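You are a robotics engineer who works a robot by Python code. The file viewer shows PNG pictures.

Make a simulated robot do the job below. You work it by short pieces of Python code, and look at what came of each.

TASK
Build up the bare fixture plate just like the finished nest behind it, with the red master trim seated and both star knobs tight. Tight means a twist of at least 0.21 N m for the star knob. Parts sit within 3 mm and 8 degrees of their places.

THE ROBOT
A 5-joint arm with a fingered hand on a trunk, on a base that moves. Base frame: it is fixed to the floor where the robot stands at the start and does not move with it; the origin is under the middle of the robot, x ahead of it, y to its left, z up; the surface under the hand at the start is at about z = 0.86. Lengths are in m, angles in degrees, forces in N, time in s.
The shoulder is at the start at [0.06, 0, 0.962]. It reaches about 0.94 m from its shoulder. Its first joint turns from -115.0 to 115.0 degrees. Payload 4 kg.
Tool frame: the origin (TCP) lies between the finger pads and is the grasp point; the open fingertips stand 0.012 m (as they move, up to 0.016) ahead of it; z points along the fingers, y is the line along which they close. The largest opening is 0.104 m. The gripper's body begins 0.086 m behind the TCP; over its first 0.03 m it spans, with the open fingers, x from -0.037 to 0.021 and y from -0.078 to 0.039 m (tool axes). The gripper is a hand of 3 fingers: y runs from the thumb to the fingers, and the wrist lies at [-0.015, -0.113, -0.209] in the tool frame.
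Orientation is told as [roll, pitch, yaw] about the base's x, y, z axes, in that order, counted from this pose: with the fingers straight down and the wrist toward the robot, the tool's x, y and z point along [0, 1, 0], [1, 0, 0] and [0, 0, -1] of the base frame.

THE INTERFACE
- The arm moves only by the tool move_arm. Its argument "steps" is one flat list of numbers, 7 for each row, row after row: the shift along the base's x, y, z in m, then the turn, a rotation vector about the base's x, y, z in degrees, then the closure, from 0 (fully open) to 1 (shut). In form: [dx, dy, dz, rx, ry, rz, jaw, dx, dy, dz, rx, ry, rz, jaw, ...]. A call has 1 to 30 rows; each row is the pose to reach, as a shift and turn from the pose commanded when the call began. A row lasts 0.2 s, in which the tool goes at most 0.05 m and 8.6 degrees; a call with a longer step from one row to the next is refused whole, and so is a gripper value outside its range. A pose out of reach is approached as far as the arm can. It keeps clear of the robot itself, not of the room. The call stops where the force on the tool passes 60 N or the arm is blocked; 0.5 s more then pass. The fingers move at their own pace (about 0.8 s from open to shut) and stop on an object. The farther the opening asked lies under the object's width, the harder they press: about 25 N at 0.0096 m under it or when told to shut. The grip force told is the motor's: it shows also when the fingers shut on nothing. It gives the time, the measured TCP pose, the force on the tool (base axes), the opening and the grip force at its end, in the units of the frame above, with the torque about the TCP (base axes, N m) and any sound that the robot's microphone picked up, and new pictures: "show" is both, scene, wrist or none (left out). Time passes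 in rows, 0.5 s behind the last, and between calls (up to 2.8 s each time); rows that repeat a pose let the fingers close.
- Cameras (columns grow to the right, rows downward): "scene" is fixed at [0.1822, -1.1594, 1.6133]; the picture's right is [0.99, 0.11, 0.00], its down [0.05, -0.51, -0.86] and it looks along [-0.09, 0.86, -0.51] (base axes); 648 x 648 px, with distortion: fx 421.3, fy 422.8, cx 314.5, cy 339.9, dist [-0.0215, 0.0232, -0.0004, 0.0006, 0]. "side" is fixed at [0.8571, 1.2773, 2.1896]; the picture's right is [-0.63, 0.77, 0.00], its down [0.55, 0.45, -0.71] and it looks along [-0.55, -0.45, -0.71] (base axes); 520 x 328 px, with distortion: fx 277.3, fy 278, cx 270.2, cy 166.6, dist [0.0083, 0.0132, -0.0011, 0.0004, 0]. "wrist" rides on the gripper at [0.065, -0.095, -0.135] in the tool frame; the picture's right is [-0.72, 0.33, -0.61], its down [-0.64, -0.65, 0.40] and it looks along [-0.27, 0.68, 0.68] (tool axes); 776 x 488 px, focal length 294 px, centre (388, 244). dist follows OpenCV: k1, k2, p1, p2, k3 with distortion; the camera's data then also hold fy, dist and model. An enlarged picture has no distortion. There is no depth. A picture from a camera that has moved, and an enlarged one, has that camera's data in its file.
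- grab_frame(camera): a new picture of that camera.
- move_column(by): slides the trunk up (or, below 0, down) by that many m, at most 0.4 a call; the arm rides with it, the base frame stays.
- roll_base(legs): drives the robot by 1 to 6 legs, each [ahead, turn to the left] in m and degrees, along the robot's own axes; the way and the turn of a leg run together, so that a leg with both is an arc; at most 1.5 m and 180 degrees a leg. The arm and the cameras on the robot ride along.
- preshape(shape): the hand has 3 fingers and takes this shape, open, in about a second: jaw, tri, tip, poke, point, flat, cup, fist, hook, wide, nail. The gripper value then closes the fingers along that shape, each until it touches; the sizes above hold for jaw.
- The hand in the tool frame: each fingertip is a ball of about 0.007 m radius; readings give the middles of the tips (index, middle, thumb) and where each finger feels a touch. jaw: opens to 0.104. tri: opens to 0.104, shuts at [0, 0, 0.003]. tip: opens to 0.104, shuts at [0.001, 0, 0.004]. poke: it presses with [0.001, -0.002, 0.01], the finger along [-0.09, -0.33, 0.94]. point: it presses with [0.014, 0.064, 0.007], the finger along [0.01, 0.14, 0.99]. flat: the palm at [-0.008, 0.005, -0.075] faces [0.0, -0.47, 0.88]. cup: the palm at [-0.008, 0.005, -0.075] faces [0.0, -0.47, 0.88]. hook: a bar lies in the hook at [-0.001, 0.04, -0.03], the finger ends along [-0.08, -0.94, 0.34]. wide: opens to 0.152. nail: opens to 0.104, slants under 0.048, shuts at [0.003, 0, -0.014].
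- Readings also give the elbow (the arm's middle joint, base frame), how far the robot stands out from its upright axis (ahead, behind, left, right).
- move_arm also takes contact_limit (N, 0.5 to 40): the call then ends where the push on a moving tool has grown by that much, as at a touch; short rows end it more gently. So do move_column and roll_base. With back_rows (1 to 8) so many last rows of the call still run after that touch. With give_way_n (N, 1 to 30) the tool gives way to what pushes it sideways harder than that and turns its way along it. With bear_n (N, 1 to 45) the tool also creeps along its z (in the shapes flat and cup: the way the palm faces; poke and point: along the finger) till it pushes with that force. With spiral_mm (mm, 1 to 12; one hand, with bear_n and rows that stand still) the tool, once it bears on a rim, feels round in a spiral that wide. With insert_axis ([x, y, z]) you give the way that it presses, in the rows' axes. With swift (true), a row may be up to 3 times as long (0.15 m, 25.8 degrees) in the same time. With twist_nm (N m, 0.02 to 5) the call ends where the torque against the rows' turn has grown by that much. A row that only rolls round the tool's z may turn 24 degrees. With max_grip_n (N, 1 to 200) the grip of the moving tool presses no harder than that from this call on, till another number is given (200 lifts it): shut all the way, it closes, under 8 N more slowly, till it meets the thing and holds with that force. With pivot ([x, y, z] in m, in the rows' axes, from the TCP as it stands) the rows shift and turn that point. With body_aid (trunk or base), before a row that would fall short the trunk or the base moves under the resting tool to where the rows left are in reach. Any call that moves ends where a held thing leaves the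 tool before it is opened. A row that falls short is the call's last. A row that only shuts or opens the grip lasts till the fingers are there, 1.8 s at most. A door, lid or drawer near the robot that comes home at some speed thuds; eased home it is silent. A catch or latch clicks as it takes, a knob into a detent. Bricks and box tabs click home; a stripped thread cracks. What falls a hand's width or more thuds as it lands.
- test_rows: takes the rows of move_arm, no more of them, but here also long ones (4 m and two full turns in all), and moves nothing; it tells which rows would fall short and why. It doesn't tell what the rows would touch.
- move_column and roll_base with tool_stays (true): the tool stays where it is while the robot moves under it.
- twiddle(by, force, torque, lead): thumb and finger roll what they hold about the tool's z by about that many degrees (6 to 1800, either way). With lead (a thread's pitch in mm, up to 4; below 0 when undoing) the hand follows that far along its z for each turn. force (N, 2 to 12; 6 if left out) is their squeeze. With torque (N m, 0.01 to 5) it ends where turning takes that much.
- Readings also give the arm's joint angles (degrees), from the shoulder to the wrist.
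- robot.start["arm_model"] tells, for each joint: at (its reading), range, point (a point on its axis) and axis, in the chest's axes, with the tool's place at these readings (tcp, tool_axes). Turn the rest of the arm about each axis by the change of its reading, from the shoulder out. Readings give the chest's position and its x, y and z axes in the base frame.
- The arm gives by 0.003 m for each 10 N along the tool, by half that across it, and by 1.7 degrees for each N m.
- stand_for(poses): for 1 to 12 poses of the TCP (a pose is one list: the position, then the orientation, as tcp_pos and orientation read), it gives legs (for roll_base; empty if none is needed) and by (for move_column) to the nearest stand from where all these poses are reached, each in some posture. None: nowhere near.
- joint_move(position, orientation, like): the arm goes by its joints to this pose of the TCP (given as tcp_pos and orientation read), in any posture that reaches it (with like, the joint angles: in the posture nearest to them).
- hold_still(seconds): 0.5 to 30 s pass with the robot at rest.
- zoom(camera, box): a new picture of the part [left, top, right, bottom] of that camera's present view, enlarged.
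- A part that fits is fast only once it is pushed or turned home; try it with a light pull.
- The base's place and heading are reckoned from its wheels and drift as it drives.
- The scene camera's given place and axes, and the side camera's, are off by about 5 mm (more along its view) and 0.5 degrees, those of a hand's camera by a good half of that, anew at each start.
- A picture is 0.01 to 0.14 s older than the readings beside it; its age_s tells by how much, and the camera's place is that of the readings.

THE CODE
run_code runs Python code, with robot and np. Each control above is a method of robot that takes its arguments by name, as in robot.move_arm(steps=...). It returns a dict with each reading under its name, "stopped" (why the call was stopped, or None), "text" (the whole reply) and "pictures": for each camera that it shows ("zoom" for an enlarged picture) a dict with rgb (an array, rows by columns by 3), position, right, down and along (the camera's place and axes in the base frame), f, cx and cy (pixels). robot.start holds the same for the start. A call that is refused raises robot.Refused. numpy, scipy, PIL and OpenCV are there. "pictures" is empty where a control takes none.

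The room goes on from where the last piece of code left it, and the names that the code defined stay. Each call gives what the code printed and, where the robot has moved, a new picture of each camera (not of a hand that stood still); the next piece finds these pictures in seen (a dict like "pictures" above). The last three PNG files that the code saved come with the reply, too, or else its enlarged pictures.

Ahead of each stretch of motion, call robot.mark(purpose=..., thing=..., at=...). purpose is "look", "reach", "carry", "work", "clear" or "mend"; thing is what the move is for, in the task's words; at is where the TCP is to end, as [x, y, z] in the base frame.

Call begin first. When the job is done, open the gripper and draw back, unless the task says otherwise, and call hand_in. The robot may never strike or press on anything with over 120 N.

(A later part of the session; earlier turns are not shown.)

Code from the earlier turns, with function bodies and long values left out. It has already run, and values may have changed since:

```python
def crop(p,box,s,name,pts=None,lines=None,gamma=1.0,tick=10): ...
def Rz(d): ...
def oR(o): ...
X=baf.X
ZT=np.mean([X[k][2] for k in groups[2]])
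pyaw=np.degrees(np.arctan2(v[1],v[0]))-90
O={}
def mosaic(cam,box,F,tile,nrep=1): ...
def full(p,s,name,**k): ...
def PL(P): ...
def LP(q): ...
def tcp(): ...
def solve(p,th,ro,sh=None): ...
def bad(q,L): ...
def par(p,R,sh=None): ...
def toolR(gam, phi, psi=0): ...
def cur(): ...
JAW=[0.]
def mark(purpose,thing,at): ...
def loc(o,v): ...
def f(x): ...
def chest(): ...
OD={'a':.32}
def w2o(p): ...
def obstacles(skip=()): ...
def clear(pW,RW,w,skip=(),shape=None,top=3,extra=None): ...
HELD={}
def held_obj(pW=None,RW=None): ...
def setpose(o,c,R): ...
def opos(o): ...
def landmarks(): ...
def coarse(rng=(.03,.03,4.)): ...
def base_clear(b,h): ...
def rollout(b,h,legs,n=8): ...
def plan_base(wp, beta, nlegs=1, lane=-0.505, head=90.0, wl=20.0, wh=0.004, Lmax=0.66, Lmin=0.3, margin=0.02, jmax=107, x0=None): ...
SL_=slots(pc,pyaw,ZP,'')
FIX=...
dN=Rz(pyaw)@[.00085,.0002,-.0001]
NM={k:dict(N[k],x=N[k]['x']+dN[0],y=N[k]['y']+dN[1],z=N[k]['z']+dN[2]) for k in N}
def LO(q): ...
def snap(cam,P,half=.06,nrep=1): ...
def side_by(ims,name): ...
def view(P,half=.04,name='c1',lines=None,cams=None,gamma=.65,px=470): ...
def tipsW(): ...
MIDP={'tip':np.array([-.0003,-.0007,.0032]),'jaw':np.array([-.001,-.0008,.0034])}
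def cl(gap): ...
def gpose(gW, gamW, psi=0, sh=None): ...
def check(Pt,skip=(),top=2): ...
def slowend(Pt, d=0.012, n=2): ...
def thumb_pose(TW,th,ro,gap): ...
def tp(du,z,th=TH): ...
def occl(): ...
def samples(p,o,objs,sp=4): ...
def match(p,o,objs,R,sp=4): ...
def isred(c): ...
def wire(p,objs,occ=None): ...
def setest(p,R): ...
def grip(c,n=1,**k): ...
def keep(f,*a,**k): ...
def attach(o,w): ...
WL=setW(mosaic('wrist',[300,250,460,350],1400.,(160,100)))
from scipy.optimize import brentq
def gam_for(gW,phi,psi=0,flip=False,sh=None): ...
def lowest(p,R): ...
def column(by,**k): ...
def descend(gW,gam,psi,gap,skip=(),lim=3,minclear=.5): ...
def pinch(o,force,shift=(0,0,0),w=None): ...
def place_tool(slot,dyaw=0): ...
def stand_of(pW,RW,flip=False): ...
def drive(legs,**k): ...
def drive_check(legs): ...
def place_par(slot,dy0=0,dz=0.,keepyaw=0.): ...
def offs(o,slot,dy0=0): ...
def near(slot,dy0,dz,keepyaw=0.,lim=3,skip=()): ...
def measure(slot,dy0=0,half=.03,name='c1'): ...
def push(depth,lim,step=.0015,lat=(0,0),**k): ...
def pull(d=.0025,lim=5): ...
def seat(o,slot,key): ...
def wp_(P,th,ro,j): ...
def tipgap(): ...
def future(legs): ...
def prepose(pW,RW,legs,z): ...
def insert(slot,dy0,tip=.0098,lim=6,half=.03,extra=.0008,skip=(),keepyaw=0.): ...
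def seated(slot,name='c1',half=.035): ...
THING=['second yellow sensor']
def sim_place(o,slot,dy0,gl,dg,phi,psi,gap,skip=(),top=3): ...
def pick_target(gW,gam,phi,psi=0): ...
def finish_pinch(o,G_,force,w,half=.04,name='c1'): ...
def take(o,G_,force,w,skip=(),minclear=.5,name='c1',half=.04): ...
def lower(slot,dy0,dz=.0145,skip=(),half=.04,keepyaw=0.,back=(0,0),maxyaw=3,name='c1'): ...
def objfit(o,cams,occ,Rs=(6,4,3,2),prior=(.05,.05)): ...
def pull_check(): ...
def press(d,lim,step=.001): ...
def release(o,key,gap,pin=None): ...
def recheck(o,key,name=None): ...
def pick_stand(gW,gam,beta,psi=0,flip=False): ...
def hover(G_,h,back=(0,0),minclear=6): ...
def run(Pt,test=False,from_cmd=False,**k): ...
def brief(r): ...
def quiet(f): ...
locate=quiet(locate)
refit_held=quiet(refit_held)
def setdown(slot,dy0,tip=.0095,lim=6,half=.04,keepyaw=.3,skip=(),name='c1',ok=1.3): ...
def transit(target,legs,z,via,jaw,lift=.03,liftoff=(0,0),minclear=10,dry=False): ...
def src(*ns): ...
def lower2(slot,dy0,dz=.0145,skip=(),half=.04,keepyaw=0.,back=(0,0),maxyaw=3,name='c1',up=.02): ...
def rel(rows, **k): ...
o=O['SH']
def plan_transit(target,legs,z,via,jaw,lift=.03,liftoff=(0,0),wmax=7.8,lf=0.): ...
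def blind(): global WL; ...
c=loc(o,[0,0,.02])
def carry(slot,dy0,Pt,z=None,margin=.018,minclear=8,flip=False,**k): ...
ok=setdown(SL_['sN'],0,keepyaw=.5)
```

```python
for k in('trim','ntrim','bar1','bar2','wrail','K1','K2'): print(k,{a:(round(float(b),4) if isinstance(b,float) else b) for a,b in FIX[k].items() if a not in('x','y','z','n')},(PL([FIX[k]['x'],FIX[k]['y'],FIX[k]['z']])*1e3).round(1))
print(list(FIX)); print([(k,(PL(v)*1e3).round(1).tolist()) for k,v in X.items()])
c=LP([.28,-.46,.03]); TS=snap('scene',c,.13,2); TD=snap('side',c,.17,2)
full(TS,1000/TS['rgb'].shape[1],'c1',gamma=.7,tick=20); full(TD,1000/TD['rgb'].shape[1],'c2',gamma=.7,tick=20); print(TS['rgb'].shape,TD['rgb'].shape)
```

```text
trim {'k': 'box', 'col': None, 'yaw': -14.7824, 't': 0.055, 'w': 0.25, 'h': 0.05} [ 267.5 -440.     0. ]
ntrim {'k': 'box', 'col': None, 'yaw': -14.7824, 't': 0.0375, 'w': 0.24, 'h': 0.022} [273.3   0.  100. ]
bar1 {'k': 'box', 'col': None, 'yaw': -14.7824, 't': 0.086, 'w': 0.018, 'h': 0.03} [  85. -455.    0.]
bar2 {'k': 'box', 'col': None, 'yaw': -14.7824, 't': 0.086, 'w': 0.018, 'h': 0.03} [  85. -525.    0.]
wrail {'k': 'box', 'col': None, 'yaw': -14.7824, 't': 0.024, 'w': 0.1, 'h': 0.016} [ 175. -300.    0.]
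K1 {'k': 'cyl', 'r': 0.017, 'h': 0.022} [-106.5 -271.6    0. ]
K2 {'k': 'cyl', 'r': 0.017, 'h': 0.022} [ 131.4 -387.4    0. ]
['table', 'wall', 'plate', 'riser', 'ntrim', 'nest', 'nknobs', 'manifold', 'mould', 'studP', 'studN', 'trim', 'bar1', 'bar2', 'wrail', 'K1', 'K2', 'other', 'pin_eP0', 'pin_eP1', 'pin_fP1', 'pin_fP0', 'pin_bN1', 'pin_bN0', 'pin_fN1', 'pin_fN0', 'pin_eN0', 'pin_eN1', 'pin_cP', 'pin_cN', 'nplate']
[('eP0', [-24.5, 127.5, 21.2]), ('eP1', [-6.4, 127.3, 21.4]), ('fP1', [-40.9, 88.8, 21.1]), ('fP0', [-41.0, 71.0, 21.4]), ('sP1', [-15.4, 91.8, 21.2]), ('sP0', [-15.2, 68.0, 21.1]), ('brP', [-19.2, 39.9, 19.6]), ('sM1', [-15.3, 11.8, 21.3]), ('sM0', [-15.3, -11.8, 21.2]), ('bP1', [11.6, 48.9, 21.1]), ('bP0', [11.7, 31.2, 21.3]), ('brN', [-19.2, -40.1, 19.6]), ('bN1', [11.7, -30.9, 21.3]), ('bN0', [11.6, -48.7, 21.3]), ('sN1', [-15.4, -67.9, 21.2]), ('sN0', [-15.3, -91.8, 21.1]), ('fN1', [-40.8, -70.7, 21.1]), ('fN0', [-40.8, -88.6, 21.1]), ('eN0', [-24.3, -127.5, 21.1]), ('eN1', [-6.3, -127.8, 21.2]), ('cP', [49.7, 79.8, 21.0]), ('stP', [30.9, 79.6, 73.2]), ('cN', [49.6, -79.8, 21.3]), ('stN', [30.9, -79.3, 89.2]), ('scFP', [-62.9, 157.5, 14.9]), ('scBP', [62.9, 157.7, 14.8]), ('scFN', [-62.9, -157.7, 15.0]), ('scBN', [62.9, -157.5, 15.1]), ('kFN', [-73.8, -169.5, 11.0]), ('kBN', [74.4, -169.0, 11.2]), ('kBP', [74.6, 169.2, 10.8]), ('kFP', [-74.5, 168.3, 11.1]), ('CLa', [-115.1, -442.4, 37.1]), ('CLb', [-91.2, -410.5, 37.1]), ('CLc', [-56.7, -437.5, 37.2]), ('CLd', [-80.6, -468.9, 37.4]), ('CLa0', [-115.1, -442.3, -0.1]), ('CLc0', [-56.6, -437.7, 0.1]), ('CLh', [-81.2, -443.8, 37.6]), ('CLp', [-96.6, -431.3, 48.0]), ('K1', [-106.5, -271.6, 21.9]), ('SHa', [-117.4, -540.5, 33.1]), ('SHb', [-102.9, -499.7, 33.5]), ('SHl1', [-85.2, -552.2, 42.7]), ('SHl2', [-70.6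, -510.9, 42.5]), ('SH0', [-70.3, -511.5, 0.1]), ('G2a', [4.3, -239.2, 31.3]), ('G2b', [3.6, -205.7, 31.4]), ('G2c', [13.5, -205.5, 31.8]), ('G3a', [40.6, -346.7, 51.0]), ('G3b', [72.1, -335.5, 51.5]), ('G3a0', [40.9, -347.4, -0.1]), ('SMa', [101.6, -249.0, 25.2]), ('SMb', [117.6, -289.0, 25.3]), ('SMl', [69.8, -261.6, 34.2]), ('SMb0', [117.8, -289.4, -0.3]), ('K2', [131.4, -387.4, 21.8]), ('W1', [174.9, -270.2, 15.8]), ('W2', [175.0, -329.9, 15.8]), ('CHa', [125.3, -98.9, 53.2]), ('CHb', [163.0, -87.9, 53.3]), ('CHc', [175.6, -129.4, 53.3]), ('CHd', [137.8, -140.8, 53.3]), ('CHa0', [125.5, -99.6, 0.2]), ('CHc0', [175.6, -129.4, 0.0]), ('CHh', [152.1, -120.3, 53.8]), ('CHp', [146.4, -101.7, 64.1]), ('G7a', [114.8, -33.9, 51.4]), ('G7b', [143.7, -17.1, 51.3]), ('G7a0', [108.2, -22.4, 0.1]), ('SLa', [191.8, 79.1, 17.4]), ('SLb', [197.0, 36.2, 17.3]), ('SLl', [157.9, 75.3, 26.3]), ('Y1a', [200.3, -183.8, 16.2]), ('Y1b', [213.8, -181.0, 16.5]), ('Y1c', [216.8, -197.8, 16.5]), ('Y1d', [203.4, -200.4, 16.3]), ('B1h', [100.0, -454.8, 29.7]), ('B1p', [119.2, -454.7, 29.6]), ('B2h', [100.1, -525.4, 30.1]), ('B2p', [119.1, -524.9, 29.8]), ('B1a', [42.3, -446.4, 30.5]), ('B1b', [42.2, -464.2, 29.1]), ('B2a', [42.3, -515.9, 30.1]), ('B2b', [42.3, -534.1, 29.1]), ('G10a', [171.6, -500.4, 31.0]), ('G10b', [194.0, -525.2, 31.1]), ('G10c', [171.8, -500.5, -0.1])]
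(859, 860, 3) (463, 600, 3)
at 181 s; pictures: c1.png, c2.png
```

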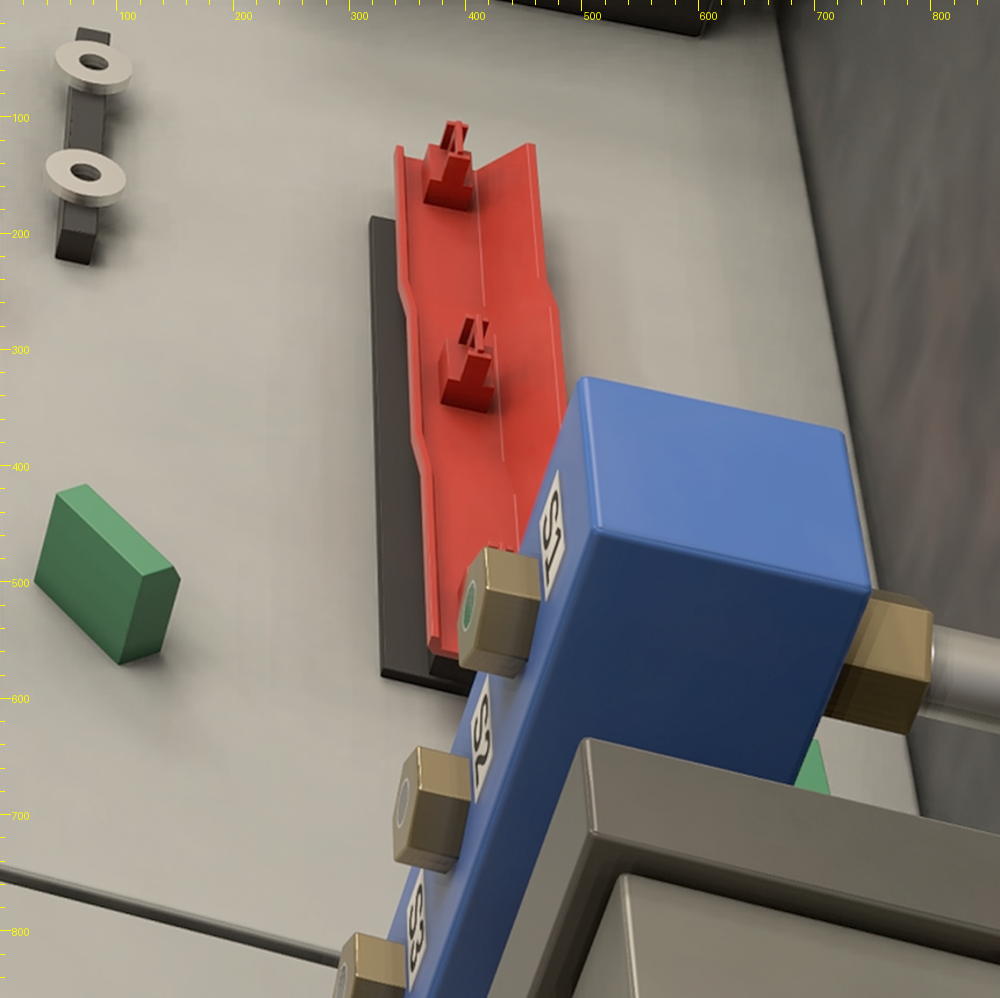

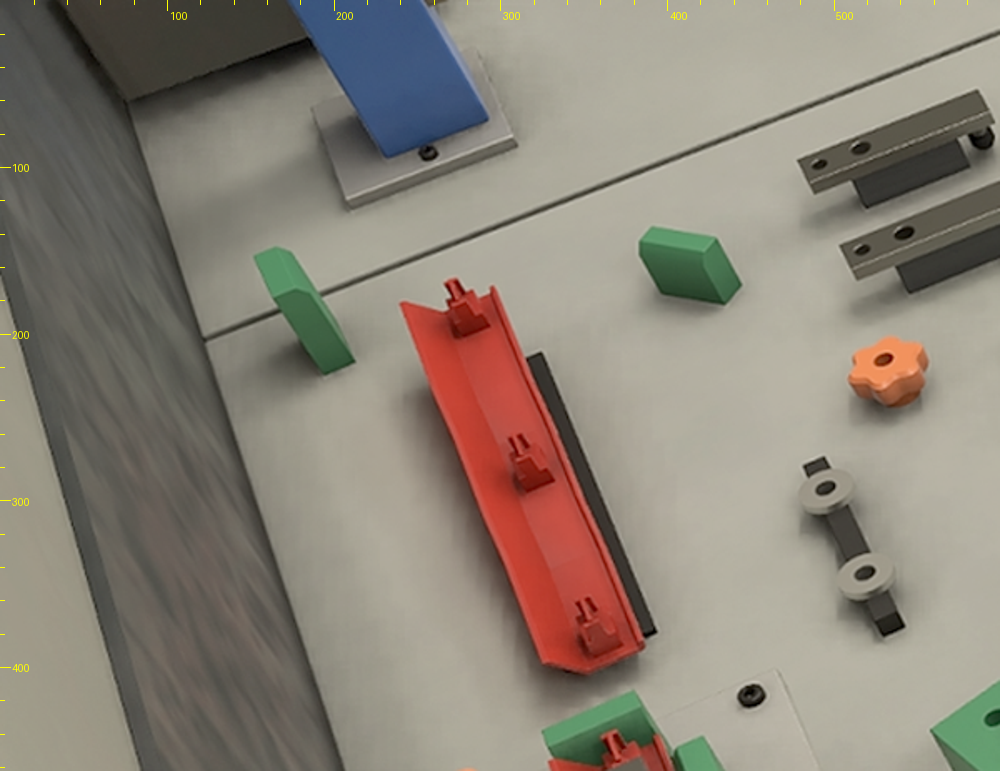

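```python
c=LP([.28,0,.12]); NS=snap('scene',c,.11,2); ND=snap('side',c,.15,2)
full(NS,1100/NS['rgb'].shape[1],'c1',gamma=.7,tick=20); full(ND,1100/ND['rgb'].shape[1],'c2',gamma=.7,tick=20); print(NS['rgb'].shape,ND['rgb'].shape)
NW=dict(mosaic('wrist',[285,0,545,150],1760.,(130,82)),**{k:WL[k] for k in('position','right','down','along')}); full(NW,1300/NW['rgb'].shape[1],'c3',gamma=.7,tick=20); print(NW['rgb'].shape)
```

```text
(648, 648, 3) (497, 601, 3)
(897, 1558, 3)
at 181 s; pictures: c1.png, c2.png, c3.png
```

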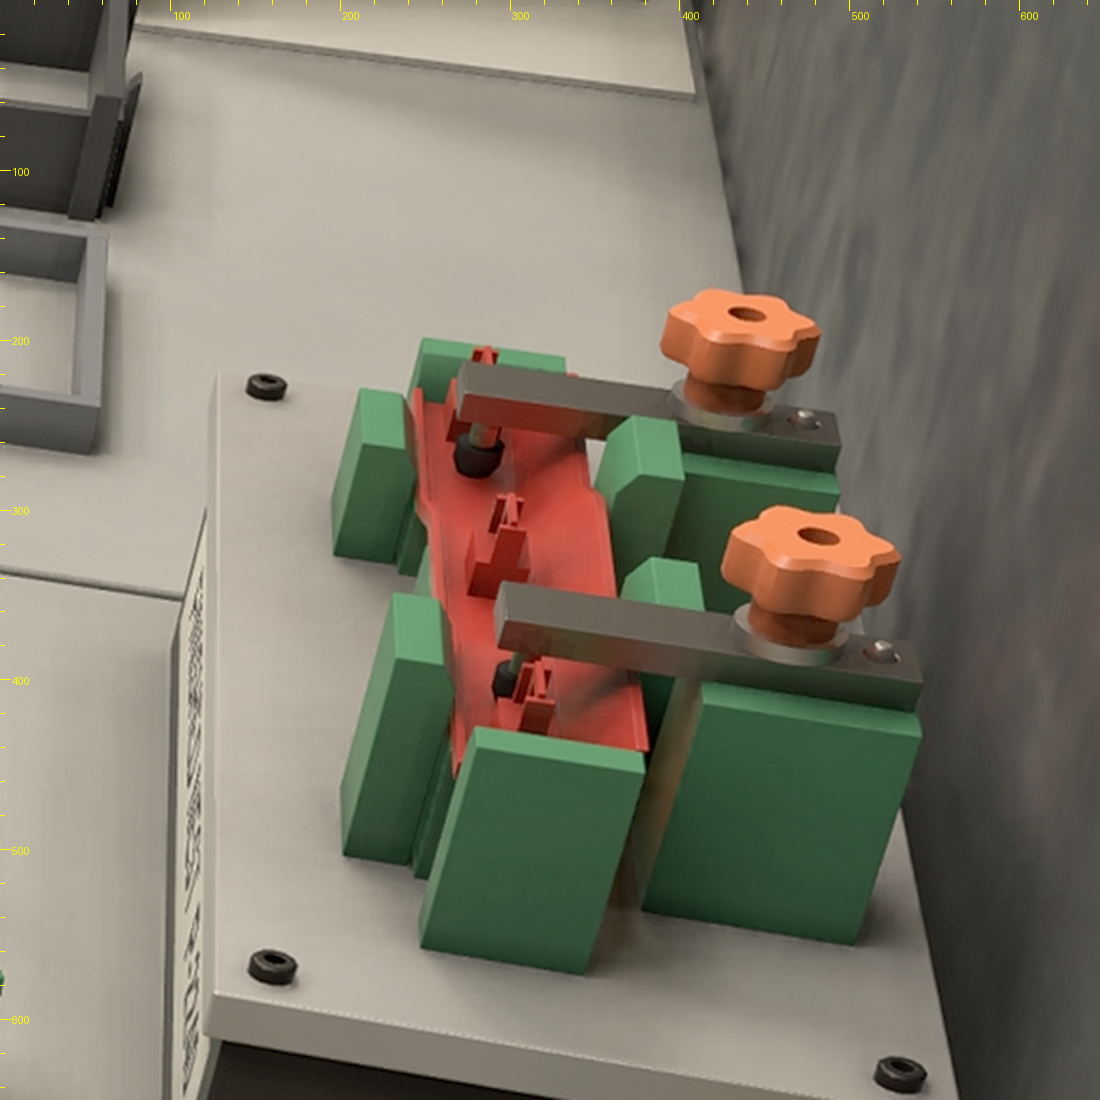

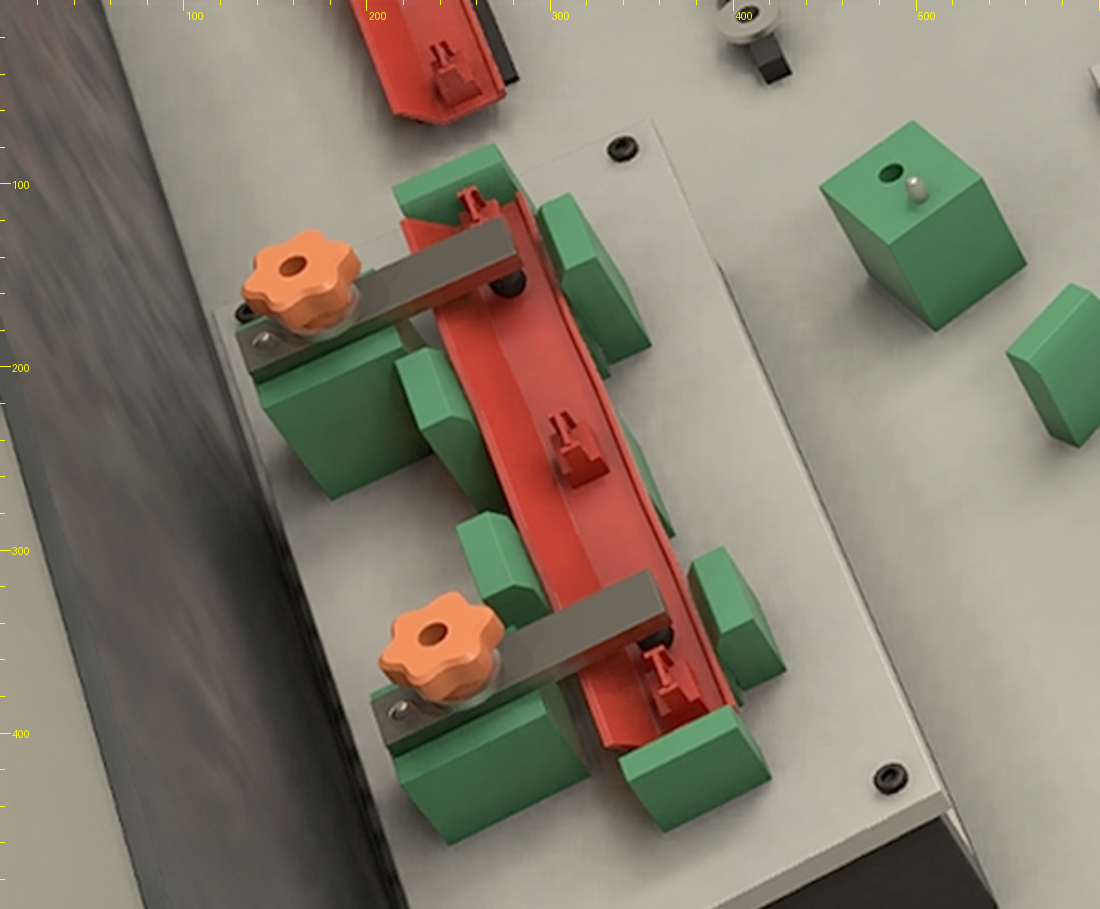

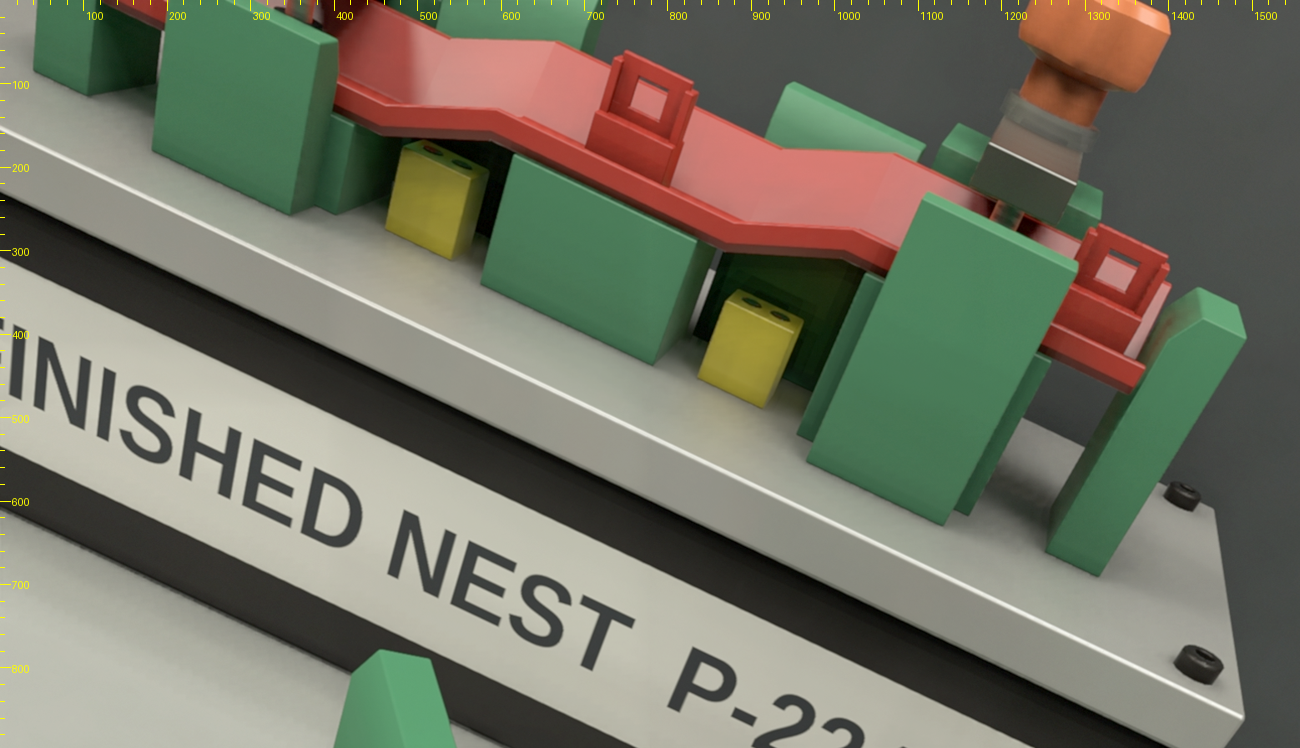

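```python
print({a:(round(float(b),4) if isinstance(b,float) else b) for a,b in NM['n_sM'].items()}); print(PL(opos(NM['n_sM'])),PL(opos(NM['n_fP'])),PL(opos(NM['n_fN'])))
dN=opos(NM['n_fN'])-opos(SL_['fN']); print(dN@Rz(pyaw))
def nest_of(s,dy=0):
    s=dict(s); s.update(x=s['x']+dN[0],y=s['y']+dN[1],z=s['z']+dN[2],yaw=s['yaw']+dy); return s
for nm,dy in(('c1',0),('c2',180)):
    ob=[nest_of(SL_[k],dy) for k in('sP','sM','sN')]
    crop(NW,[100,0,1450,700],1.0,nm,lines=wire(NW,ob+[nest_of(SL_[k]) for k in('fP','fN')]),gamma=.55,tick=0)
crop(NW,[500,100,1150,520],2.1,'c3',gamma=.45,tick=0)
```

```text
Traceback (most recent call last):
  File "code112", line 1, in <module>
    print({a:(round(float(b),4) if isinstance(b,float) else b) for a,b in NM['n_sM'].items()}); print(PL(opos(NM['n_sM'])),PL(opos(NM['n_fP'])),PL(opos(NM['n_fN'])))
                                                                          ~~^^^^^^^^
KeyError: 'n_sM'
at 181 s; pictures: none, as the robot has not moved
```

```python
print(list(NM)); NN={v['n']:v for v in NM.values()}
print({a:(round(float(b),4) if isinstance(b,float) else b) for a,b in NN['n_sM'].items()}); print(PL(opos(NN['n_sM'])),PL(opos(NN['n_fP'])),PL(opos(NN['n_fN'])))
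print({a:(round(float(b),4) if isinstance(b,float) else b) for a,b in SL_['sM'].items()})
dN=opos(NN['n_fN'])-opos(SL_['fN']); print(dN@Rz(pyaw))
def nest_of(s,dy=0):
    s=dict(s); s.update(x=s['x']+dN[0],y=s['y']+dN[1],z=s['z']+dN[2],yaw=s['yaw']+dy); return s
for nm,dy in(('c1',0),('c2',180)):
    ob=[nest_of(SL_[k],dy) for k in('sP','sM','sN')]
    crop(NW,[100,0,1450,700],1.0,nm,lines=wire(NW,ob+[nest_of(SL_[k]) for k in('fP','fN')]),gamma=.55,tick=0)
crop(NW,[500,100,1150,520],2.1,'c3',gamma=.45,tick=0)
```

```text
['eP', 'eN', 'fP', 'fN', 'bP', 'bN', 'sP', 'sM', 'sN', 'cP', 'cN', 'yP', 'yN', 'plate', 'n_plate']
{'n': 'n_sM', 'k': 'sup', 'yaw': -14.7869, 't': 0.0347, 'w': 0.0437, 'lw': 0.0073, 'l0': 0.001, 'lh': 0.009, 'h': 0.0254, 'x': 0.7225, 'y': 0.1236, 'z': 0.9416}
[ 0.275  -0.0007  0.0808] [0.2495 0.0791 0.0808] [ 0.2494 -0.0805  0.0808]
{'n': 'sM', 'k': 'sup', 'yaw': -14.7824, 't': 0.0347, 'w': 0.0437, 'lw': 0.0073, 'l0': 0.001, 'lh': 0.009, 'h': 0.0254, 'x': 0.442, 'y': 0.1984, 'z': 0.8728}
[ 0.2903 -0.0007  0.0688]
at 181 s; pictures: c1.png, c2.png, c3.png
```

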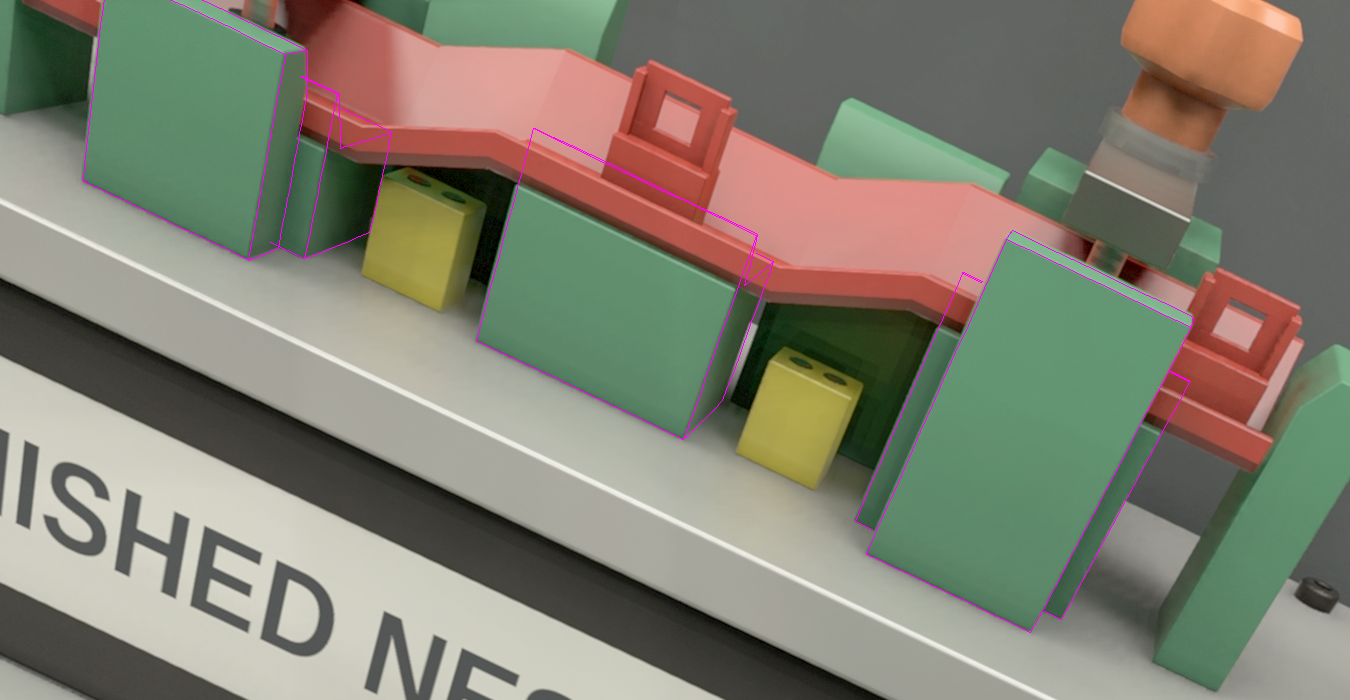

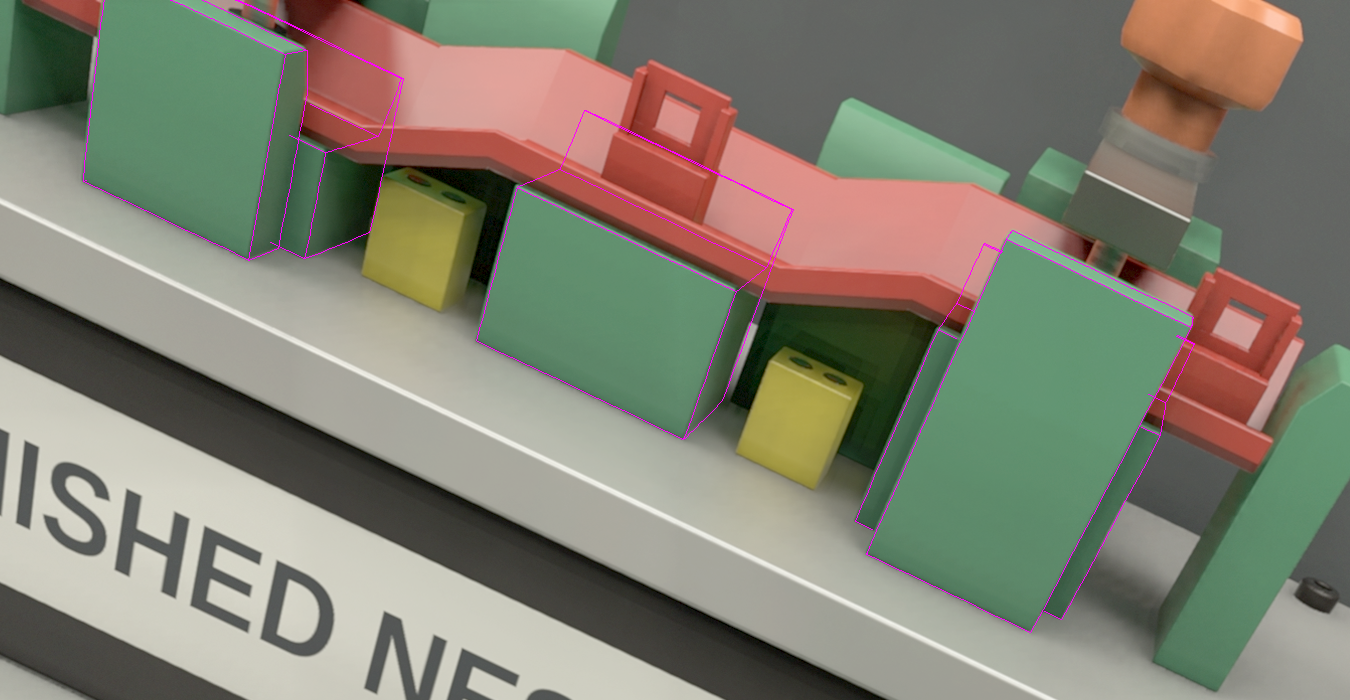

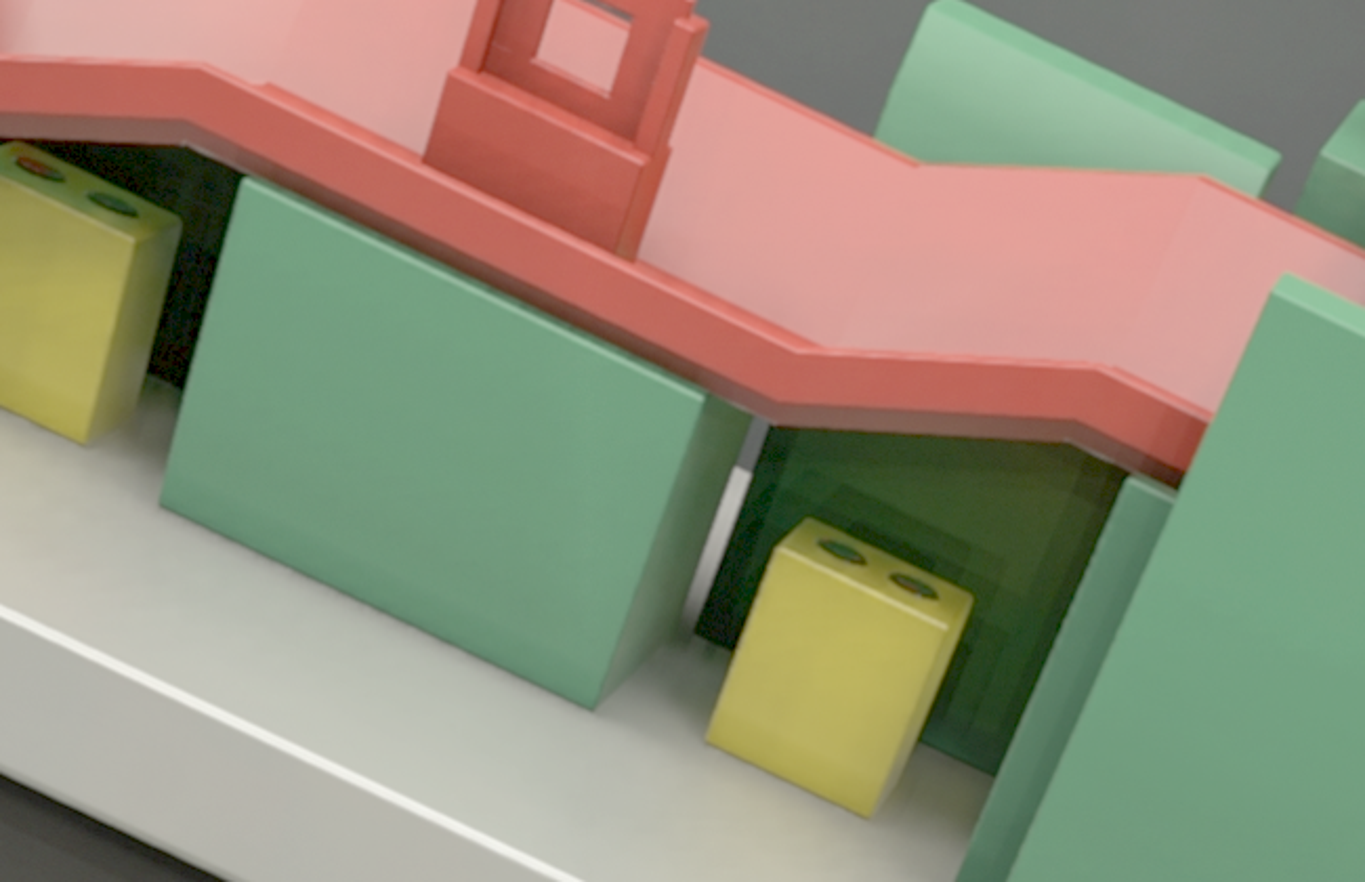

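```python
for k in('sP','sM','sN'): SL_[k]['yaw']+=180; NM[k]['yaw']+=180
o=O['SH']; print(((tipsW()-opos(o))@oR(o)*1e3).round(1)[[0,2]])
def flipsim(o,key,gl,psi,base=None):
    sh=None
    if base is not None: sh=(w2o(LP([base[0],base[1]+.06,0]))*[1,1,0]+[0,0,chest()[0][2]],90+pyaw-OD['a'])
    p,th,ro,phi=gpose(loc(o,gl),o['yaw'],psi,sh); R=toolR(SL_[key]['yaw'],phi,psi); pW=opos(SL_[key])+Rz(SL_[key]['yaw'])@gl-R@MIDP['tip']
    th2,ro2,res=par(w2o(pW),Rz(-OD['a'])@R,sh); _,q,L,az=solve(w2o(pW),th2,ro2,sh)
    print(gl*1e3,'psi',psi,'phi %.1f'%phi,'ro %.0f->%.0f th %.0f res %.1f'%(ro,ro2,th2,res),q.round(0),round(L,3),'pick',sim_place(o,SL_[key],180,gl,0,phi,psi,.043,top=1),'place',[sim_place(o,SL_[key],0,gl,0,phi,psi,g,top=2) for g in(.043,)])
for psi in(-4,0,4):
    for vy in(0,-.005,-.009): flipsim(o,'sN',np.array([0,vy,.024]),psi)
```

```text
[[ 29.5  -4.1  24.1]
 [-28.   -2.7  23.1]]
[ 0.  0. 24.] psi -4 phi 22.3 ro 32->-144 th 226 res 3.9 [  58.  104.   12.  110. -144.] 0.757 pick [(1.4, 'studN', 8)] place [[(-1.0, 'studN', 46), (12.1, 'pin_fN0', 0)]]
[ 0. -5. 24.] psi -4 phi 21.9 ro 31->-144 th 226 res 4.4 [  58.  104.   12.  110. -144.] 0.759 pick [(4.3, 'studN', 5)] place [[(2.4, 'studN', 45), (11.7, 'pin_fN1', 0)]]
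[ 0. -9. 24.] psi -4 phi 21.5 ro 31->-145 th 225 res 4.8 [  57.  104.   12.  110. -145.] 0.76 pick [(6.8, 'studN', 4)] place [[(5.6, 'studN', 45), (11.5, 'pin_fN1', 0)]]
[ 0.  0. 24.] psi 0 phi 20.5 ro 32->-144 th 221 res 3.7 [  58.  103.   12.  106. -144.] 0.74 pick [(-1.3, 'studN', 9)] place [[(-0.3, 'studN', 46), (10.2, 'pin_fN0', 0)]]
[ 0. -5. 24.] psi 0 phi 20.1 ro 31->-144 th 221 res 4.2 [  58.  103.   12.  106. -144.] 0.742 pick [(2.4, 'studN', 8)] place [[(2.8, 'studN', 45), (9.8, 'pin_fN1', 0)]]
[ 0. -9. 24.] psi 0 phi 19.8 ro 31->-144 th 221 res 4.5 [  57.  103.   12.  106. -144.] 0.743 pick [(5.5, 'studN', 6)] place [[(5.8, 'studN', 45), (9.5, 'pin_fN1', 0)]]
[ 0.  0. 24.] psi 4 phi 18.6 ro 32->-144 th 217 res 3.4 [  58.  103.   12.  102. -144.] 0.723 pick [(-3.9, 'studN', 9)] place [[(0.7, 'studN', 46), (8.3, 'pin_fN0', 0)]]
[ 0. -5. 24.] psi 4 phi 18.2 ro 31->-144 th 217 res 3.9 [  58.  103.   12.  102. -144.] 0.724 pick [(0.3, 'studN', 9)] place [[(3.4, 'studN', 45), (7.8, 'pin_fN1', 0)]]
[ 0. -9. 24.] psi 4 phi 17.9 ro 31->-144 th 217 res 4.2 [  57.  103.   12.  102. -144.] 0.725 pick [(3.7, 'studN', 8)] place [[(6.2, 'studN', 45), (7.5, 'pin_fN1', 0)]]
at 181 s; pictures: none, as the robot has not moved
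```

```python
vs=np.arange(-.45,.01,.03); print('v   ',vs.round(2))
for h_ in(90,75,60,45):
    row=[]
    for v_ in vs:
        us=np.arange(-.52,-.30,.002); ok_=[u_ for u_ in us if base_clear(np.array([u_,v_]),h_)>.02]; row.append(round(float(max(ok_)),3) if ok_ else None)
    print(h_,row)
print(chest())
for dzc in(0,-.05,-.1,-.15):
    out=[]
    for psi,phi in((0,7),(0,20),(4,20),(-4,20)):
        best=0
        for d_ in np.arange(.3,.65,.005):
            s=np.array([0,0,chest()[0][2]+dzc]); g=np.array([d_,0,ZT+.034]); 
            ga=brentq(lambda ga:par(g,toolR(ga,phi,psi),(s,90))[2],110,250); th,ro,_=par(g,toolR(ga,phi,psi),(s,90)); _,q,L,az=solve(g,th,ro,(s,90))
            if not bad(q,L): best=d_
        out.append(round(best,3))
    print(dzc,out)
```

```text
v    [-0.45 -0.42 -0.39 -0.36 -0.33 -0.3  -0.27 -0.24 -0.21 -0.18 -0.15 -0.12 -0.09 -0.06 -0.03 -0.  ]
90 [-0.5, -0.488, -0.466, -0.442, -0.418, -0.374, -0.304, -0.3, -0.3, -0.3, -0.3, -0.354, -0.412, -0.436, -0.46, -0.482]
75 [-0.484, -0.476, -0.468, -0.46, -0.434, -0.394, -0.354, -0.3, -0.3, -0.3, -0.3, -0.336, -0.376, -0.414, -0.452, -0.468]
60 [-0.494, -0.478, -0.46, -0.442, -0.426, -0.408, -0.38, -0.306, -0.3, -0.3, -0.3, -0.318, -0.37, -0.4, -0.422, -0.446]
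45 [-0.488, -0.484, -0.48, -0.452, -0.422, -0.392, -0.362, -0.332, -0.3, -0.3, -0.3, -0.328, -0.358, -0.388, -0.418, -0.438]
(array([-0.1141,  0.0014,  1.3371]), 74.26395600672889)
0 [np.float64(0.525), np.float64(0.5), np.float64(0.515), np.float64(0.485)]
-0.05 [np.float64(0.54), np.float64(0.52), np.float64(0.53), np.float64(0.505)]
-0.1 [np.float64(0.555), np.float64(0.53), np.float64(0.545), np.float64(0.52)]
-0.15 [np.float64(0.56), np.float64(0.54), np.float64(0.55), np.float64(0.53)]
at 181 s; pictures: none, as the robot has not moved
```

```python
o=O['SH']; THING[0]='high support'; gl=np.array([0,-.008,.024]); G_=dict(g=loc(o,gl),gam=o['yaw'],psi=-2,gap=.043)
p,th,ro,phi=gpose(G_['g'],G_['gam'],G_['psi']); print(phi,(p-tcp()[0])*1e3,th,ro,cur()[3:])
Pt=np.array([[*p,th,ro,JAW[0]],[*p,th,ro,cl(.039)],[*p,th,ro,1],[*p,th,ro,1],[*p,th,ro,1]]); m,b=check(Pt[:2],skip=('SH',)); assert m>3
mark('mend',THING[0],p); r=run(Pt,max_grip_n=15); print(r['fingertips']); attach(o,tipgap()-.002); assert abs(tipgap()-.0347)<.005
locate(False,Rs=(10,5,3,2)); refit_held(name='c1'); print(((tipsW()-opos(o))@oR(o)*1e3).round(1)[[0,2]])
pWp,RWp=place_tool(SL_['sN'],0); print(stand_of(pWp,RWp,True),clear(pWp,RWp,.043,skip=('SH',)))
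legs=plan_base(*stand_of(pWp,RWp,True),1,lane=-.465,head=80,wl=20,wh=.0005,Lmax=.62,margin=.02)
```

```text
20.741359901777468 [-0.9218 -3.8349  0.0353] 136.5075952469335 30.946185093446744 [135.1779  33.0541]
clear: studN/6 studN/7
t 183.3 F [-0.8, 0.3, 0.1] w 0.0316 g 14.8 j [66, 67, 106, -36, 31] 
[[0.0014, 0.0214, 0.0035], [-0.009, -0.0043, -0.0559], [-0.0002, -0.022, 0.0029]]
tool corr [-0.7  0.1  0.2] [ 0.04 -0.13  0.01] dz 0.8 base [-0.5049 -0.4069] 90.34
SH n [87, 94, 194] med [0.47, 0.97, 0.25] hand shift [ 0.3  0.1 -0.2] | in-hand change [ 0.1  1.1 -0.7] [-0.6  0.1 -2. ]
[[ 21.4  -6.6  24. ]
 [-22.   -7.1  23.5]]
(array([0.1029, 0.0132, 0.2278]), np.float64(23.099243820310505)) [(3.5, 'studN', 45), (9.3, 'pin_fN1', 0), (13.8, 'pin_fN0', 0)]
legs [[0.1307, -23.8]] end [-0.479 -0.28 ] 66.5 wrist r 0.606 clear 0.047 cost 0.24
at 183 s; pictures: scene, wrist, side, c0.png, c1.png
```

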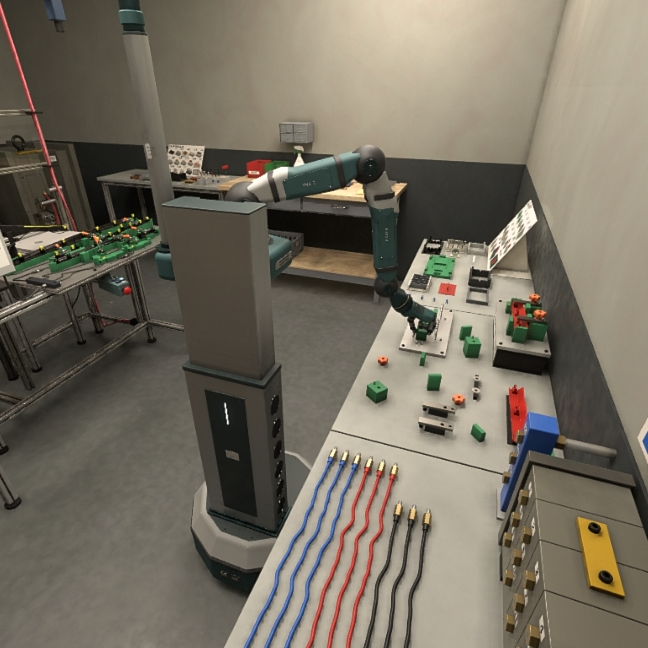

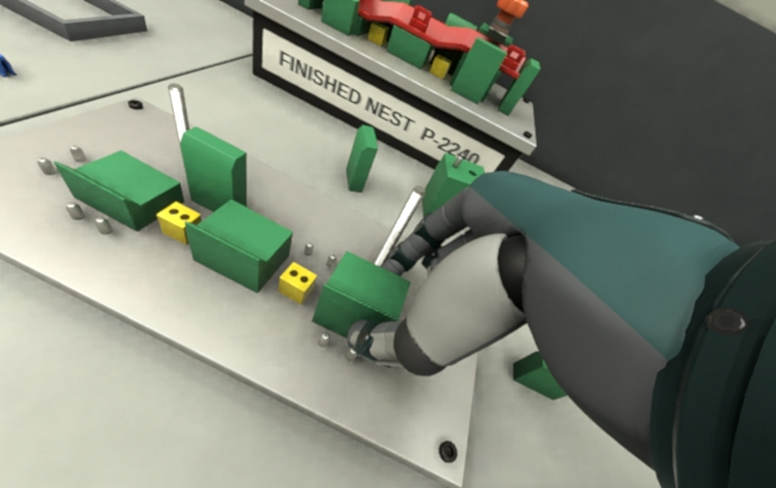

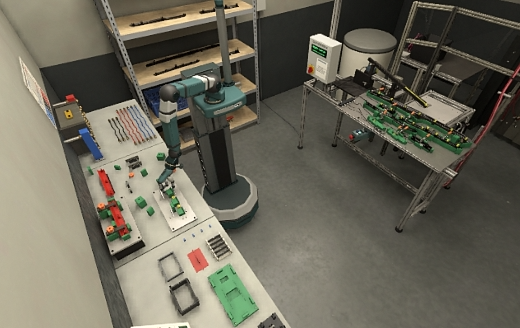

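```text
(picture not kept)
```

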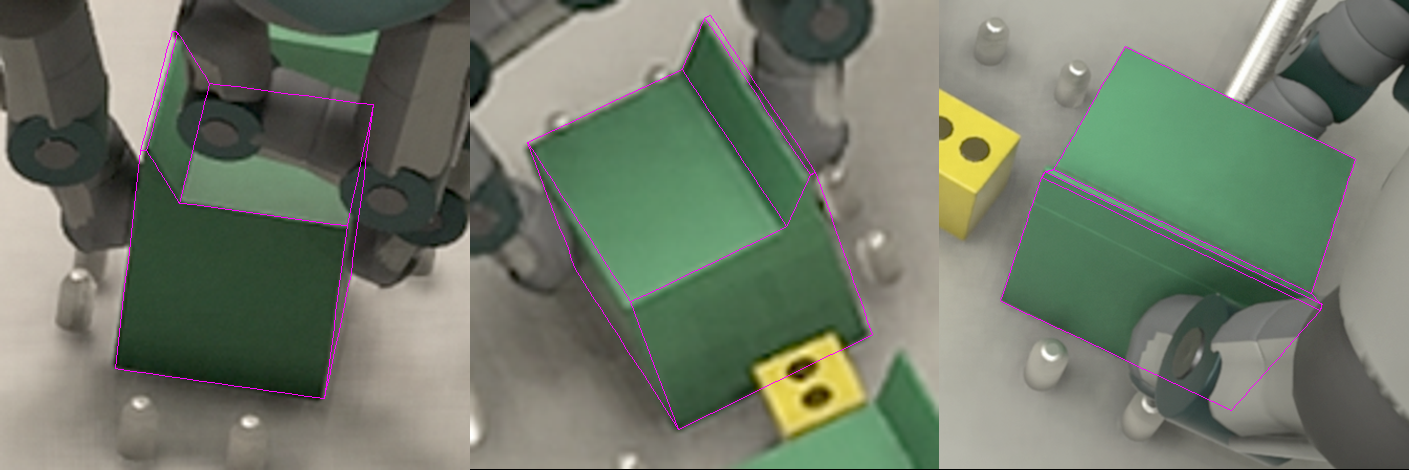

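```python
def unpin(h=.013,lim=6):
    r=rel([(0,0,z) for z in np.linspace(0,h,5)[1:]],contact_limit=lim); assert not r['stopped']; return r
def carry(slot,dy0,Pt,margin=.018,minclear=8,flip=False,purpose='carry',n=1,**k):
    pWp,RWp=place_tool(slot,dy0); mark(purpose,THING[0],w2o(pWp)); r=run(Pt); assert not r['stopped']
    try: locate(False,Rs=(16,8,4,2))
    except ValueError: blind()
    refit_held(name=None); refit_held(name=None)
    pWp,RWp=place_tool(slot,dy0); print(stand_of(pWp,RWp,flip)); legs=plan_base(*stand_of(pWp,RWp,flip),n,margin=margin,**k)
    if legs and (abs(legs[0][0])>.008 or abs(legs[0][1])>3):
        assert drive_check(legs)>minclear; r=drive(legs); assert not r['stopped']; locate(True,Rs=(16,8,4,2)); refit_held(name=None)
    print('yaw left',place_par(slot,dy0,.0145)[3], clear(*place_tool(slot,dy0),HELD['w']+.004,skip=(HELD['o']['n'],)))
mark('mend',THING[0],w2o(pWp)); unpin()
Pt,m,b=plan_transit((pWp,RWp),legs,.135,[((-.07,-.06,.14),.35)],1,lift=.045,liftoff=(-.006,0)); assert m>2 and not b
carry(SL_['sN'],0,Pt,flip=True,purpose='mend',lane=-.465,head=80,wl=20,wh=.0005,Lmax=.62,margin=.02)
```

```text
t 184.5 F [0.2, 0.0, -0.4] w 0.0316 g 15.0 j [66, 65, 107, -36, 31] 
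prepose [-0.1647 -0.0292  0.135 ] 222.2 -148.4 res 0.01
clear: studN/7 studN/13 studN/25 studN/31 studN/38 SM/44 SM/47 SM/52 SM/58 SM/65 studN/71 studN/78 SM/81 SM/80 SM/80 SM/80 SM/81 SM/84 SM/87 SM/91 SM/96 SM/100 SM/100 SM/102 table/104 table/104 table/105 table/106 table/108 table/109 table/108
31 rows
t 188.2 F [-0.7, -0.5, -0.9] w 0.0321 g 15.4 j [53, 55, 90, 34, -57] 
t 191.7 F [0.4, 0.6, -1.1] w 0.0319 g 14.3 j [44, 71, 64, 87, -148] 
tool corr [ 1.4 -0.6  2. ] [-0.16  0.39 -0.02] dz 2.6 base [-0.5033 -0.4071] 90.31
SH n [147, 28, 195] med [0.36, 0.35, 0.3] hand shift [ 0.1 -0.1 -0.3] | in-hand change [-0.4  0.1  0.4] [-0.1 -1.5  1.3]
SH n [147, 28, 195] med [0.38, 0.3, 0.31] hand shift [ 0.  -0.1 -0.2] | in-hand change [ 0.  -0.  -0.1] [-0.  0. -0.]
(array([0.1023, 0.0209, 0.2251]), np.float64(25.591745809223312))
legs [[0.1087, -24.31]] end [-0.481 -0.302] 66.0 wrist r 0.62 clear 0.043 cost 0.24
drive: hand (32.9, 'studN') base [44, 47, 53, 61, 69, 76]
t 193.6 F [1.0, 0.0, -1.5] w 0.0319 g 14.8 j [44, 71, 64, 87, -148] 
    base by wheels [-0.483 -0.302] 66.5
tool corr [-0.2 -0.7 -0.6] [-0.    0.51  0.27] dz 1.5 base [-0.4816 -0.301 ] 66.71
SH n [160, 53, 221] med [0.27, 0.23, 0.34] hand shift [-0.1 -0.1 -0.1] | in-hand change [-0.  -0.2 -0.2] [ 0.9 -0.3  0.3]
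yaw left 0.023931882942017518 [(6.1, 'studN', 46), (9.8, 'pin_fN1', 0), (14.2, 'pin_fN0', 0)]
at 194 s; pictures: scene, wrist, side, c0.png
```

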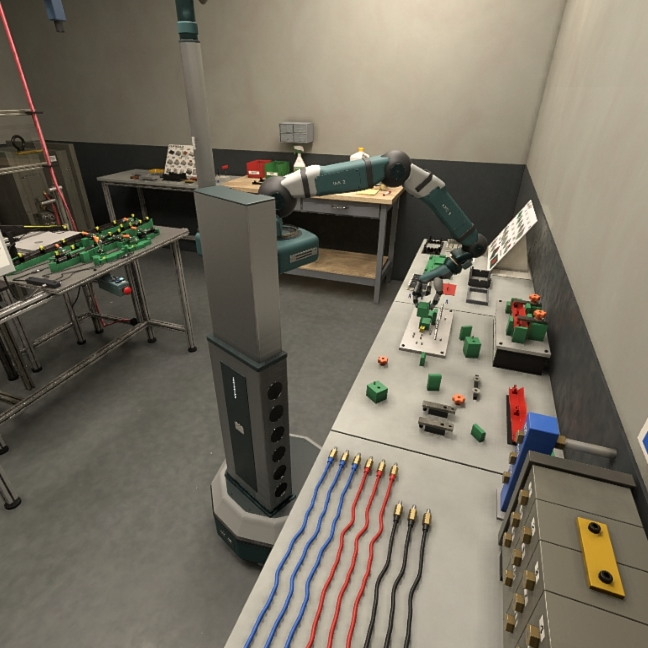

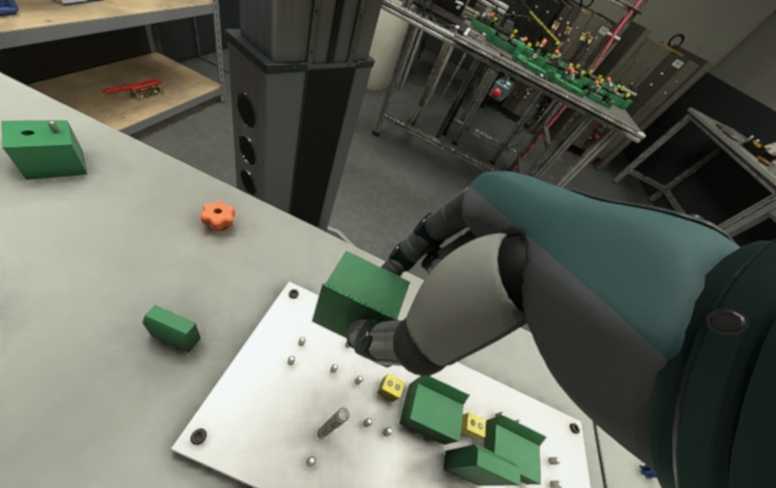

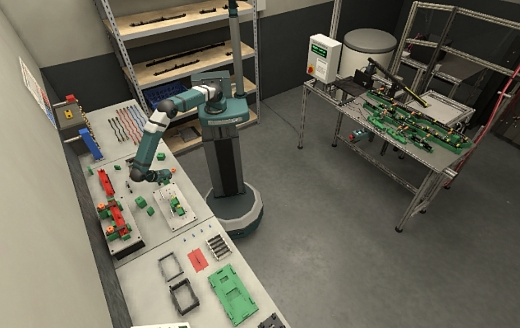

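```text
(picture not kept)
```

```python
d=lower2(SL_['sN'],0,back=(-.003,0),maxyaw=1.5)
```

```text
yaw left 0.02
clear: studN/31 studN/20 studN/12 studN/9 studN/9 studN/8 studN/7 studN/7
t 195.7 F [-0.3, 0.1, -0.7] w 0.0319 g 15.4 j [41, 88, 45, 91, -147] 
[[0.0014, 0.0214, 0.0035], [-0.0092, -0.0014, -0.059], [0.0002, -0.022, 0.0026]]
tool corr [-1.2  0.2 -0.1] [-0.06  0.43  0.04] dz 1.3 base [-0.4831 -0.3015] 66.74
SH n [152, 43, 218] med [0.3, 0.27, 0.18] hand shift [-0.2 -0.1  0.1] | in-hand change [-0.1 -0.2 -0.1] [ 0.1 -0.2  0. ]
off slot mm [-0.9  0.4 14.7] yaw 0.0 lean u,v [-0.2 -0.2]
SH n [147, 42, 218] med [0.3, 0.24, 0.18] hand shift [-0. -0.  0.] | in-hand change [ 0. -0. -0.] [ 0. -0.  0.]
off slot mm [-0.9  0.4 14.8] yaw 0.0 lean u,v [-0.2 -0.2]
at 196 s; pictures: scene, wrist, side, c0.png, c1.png
```

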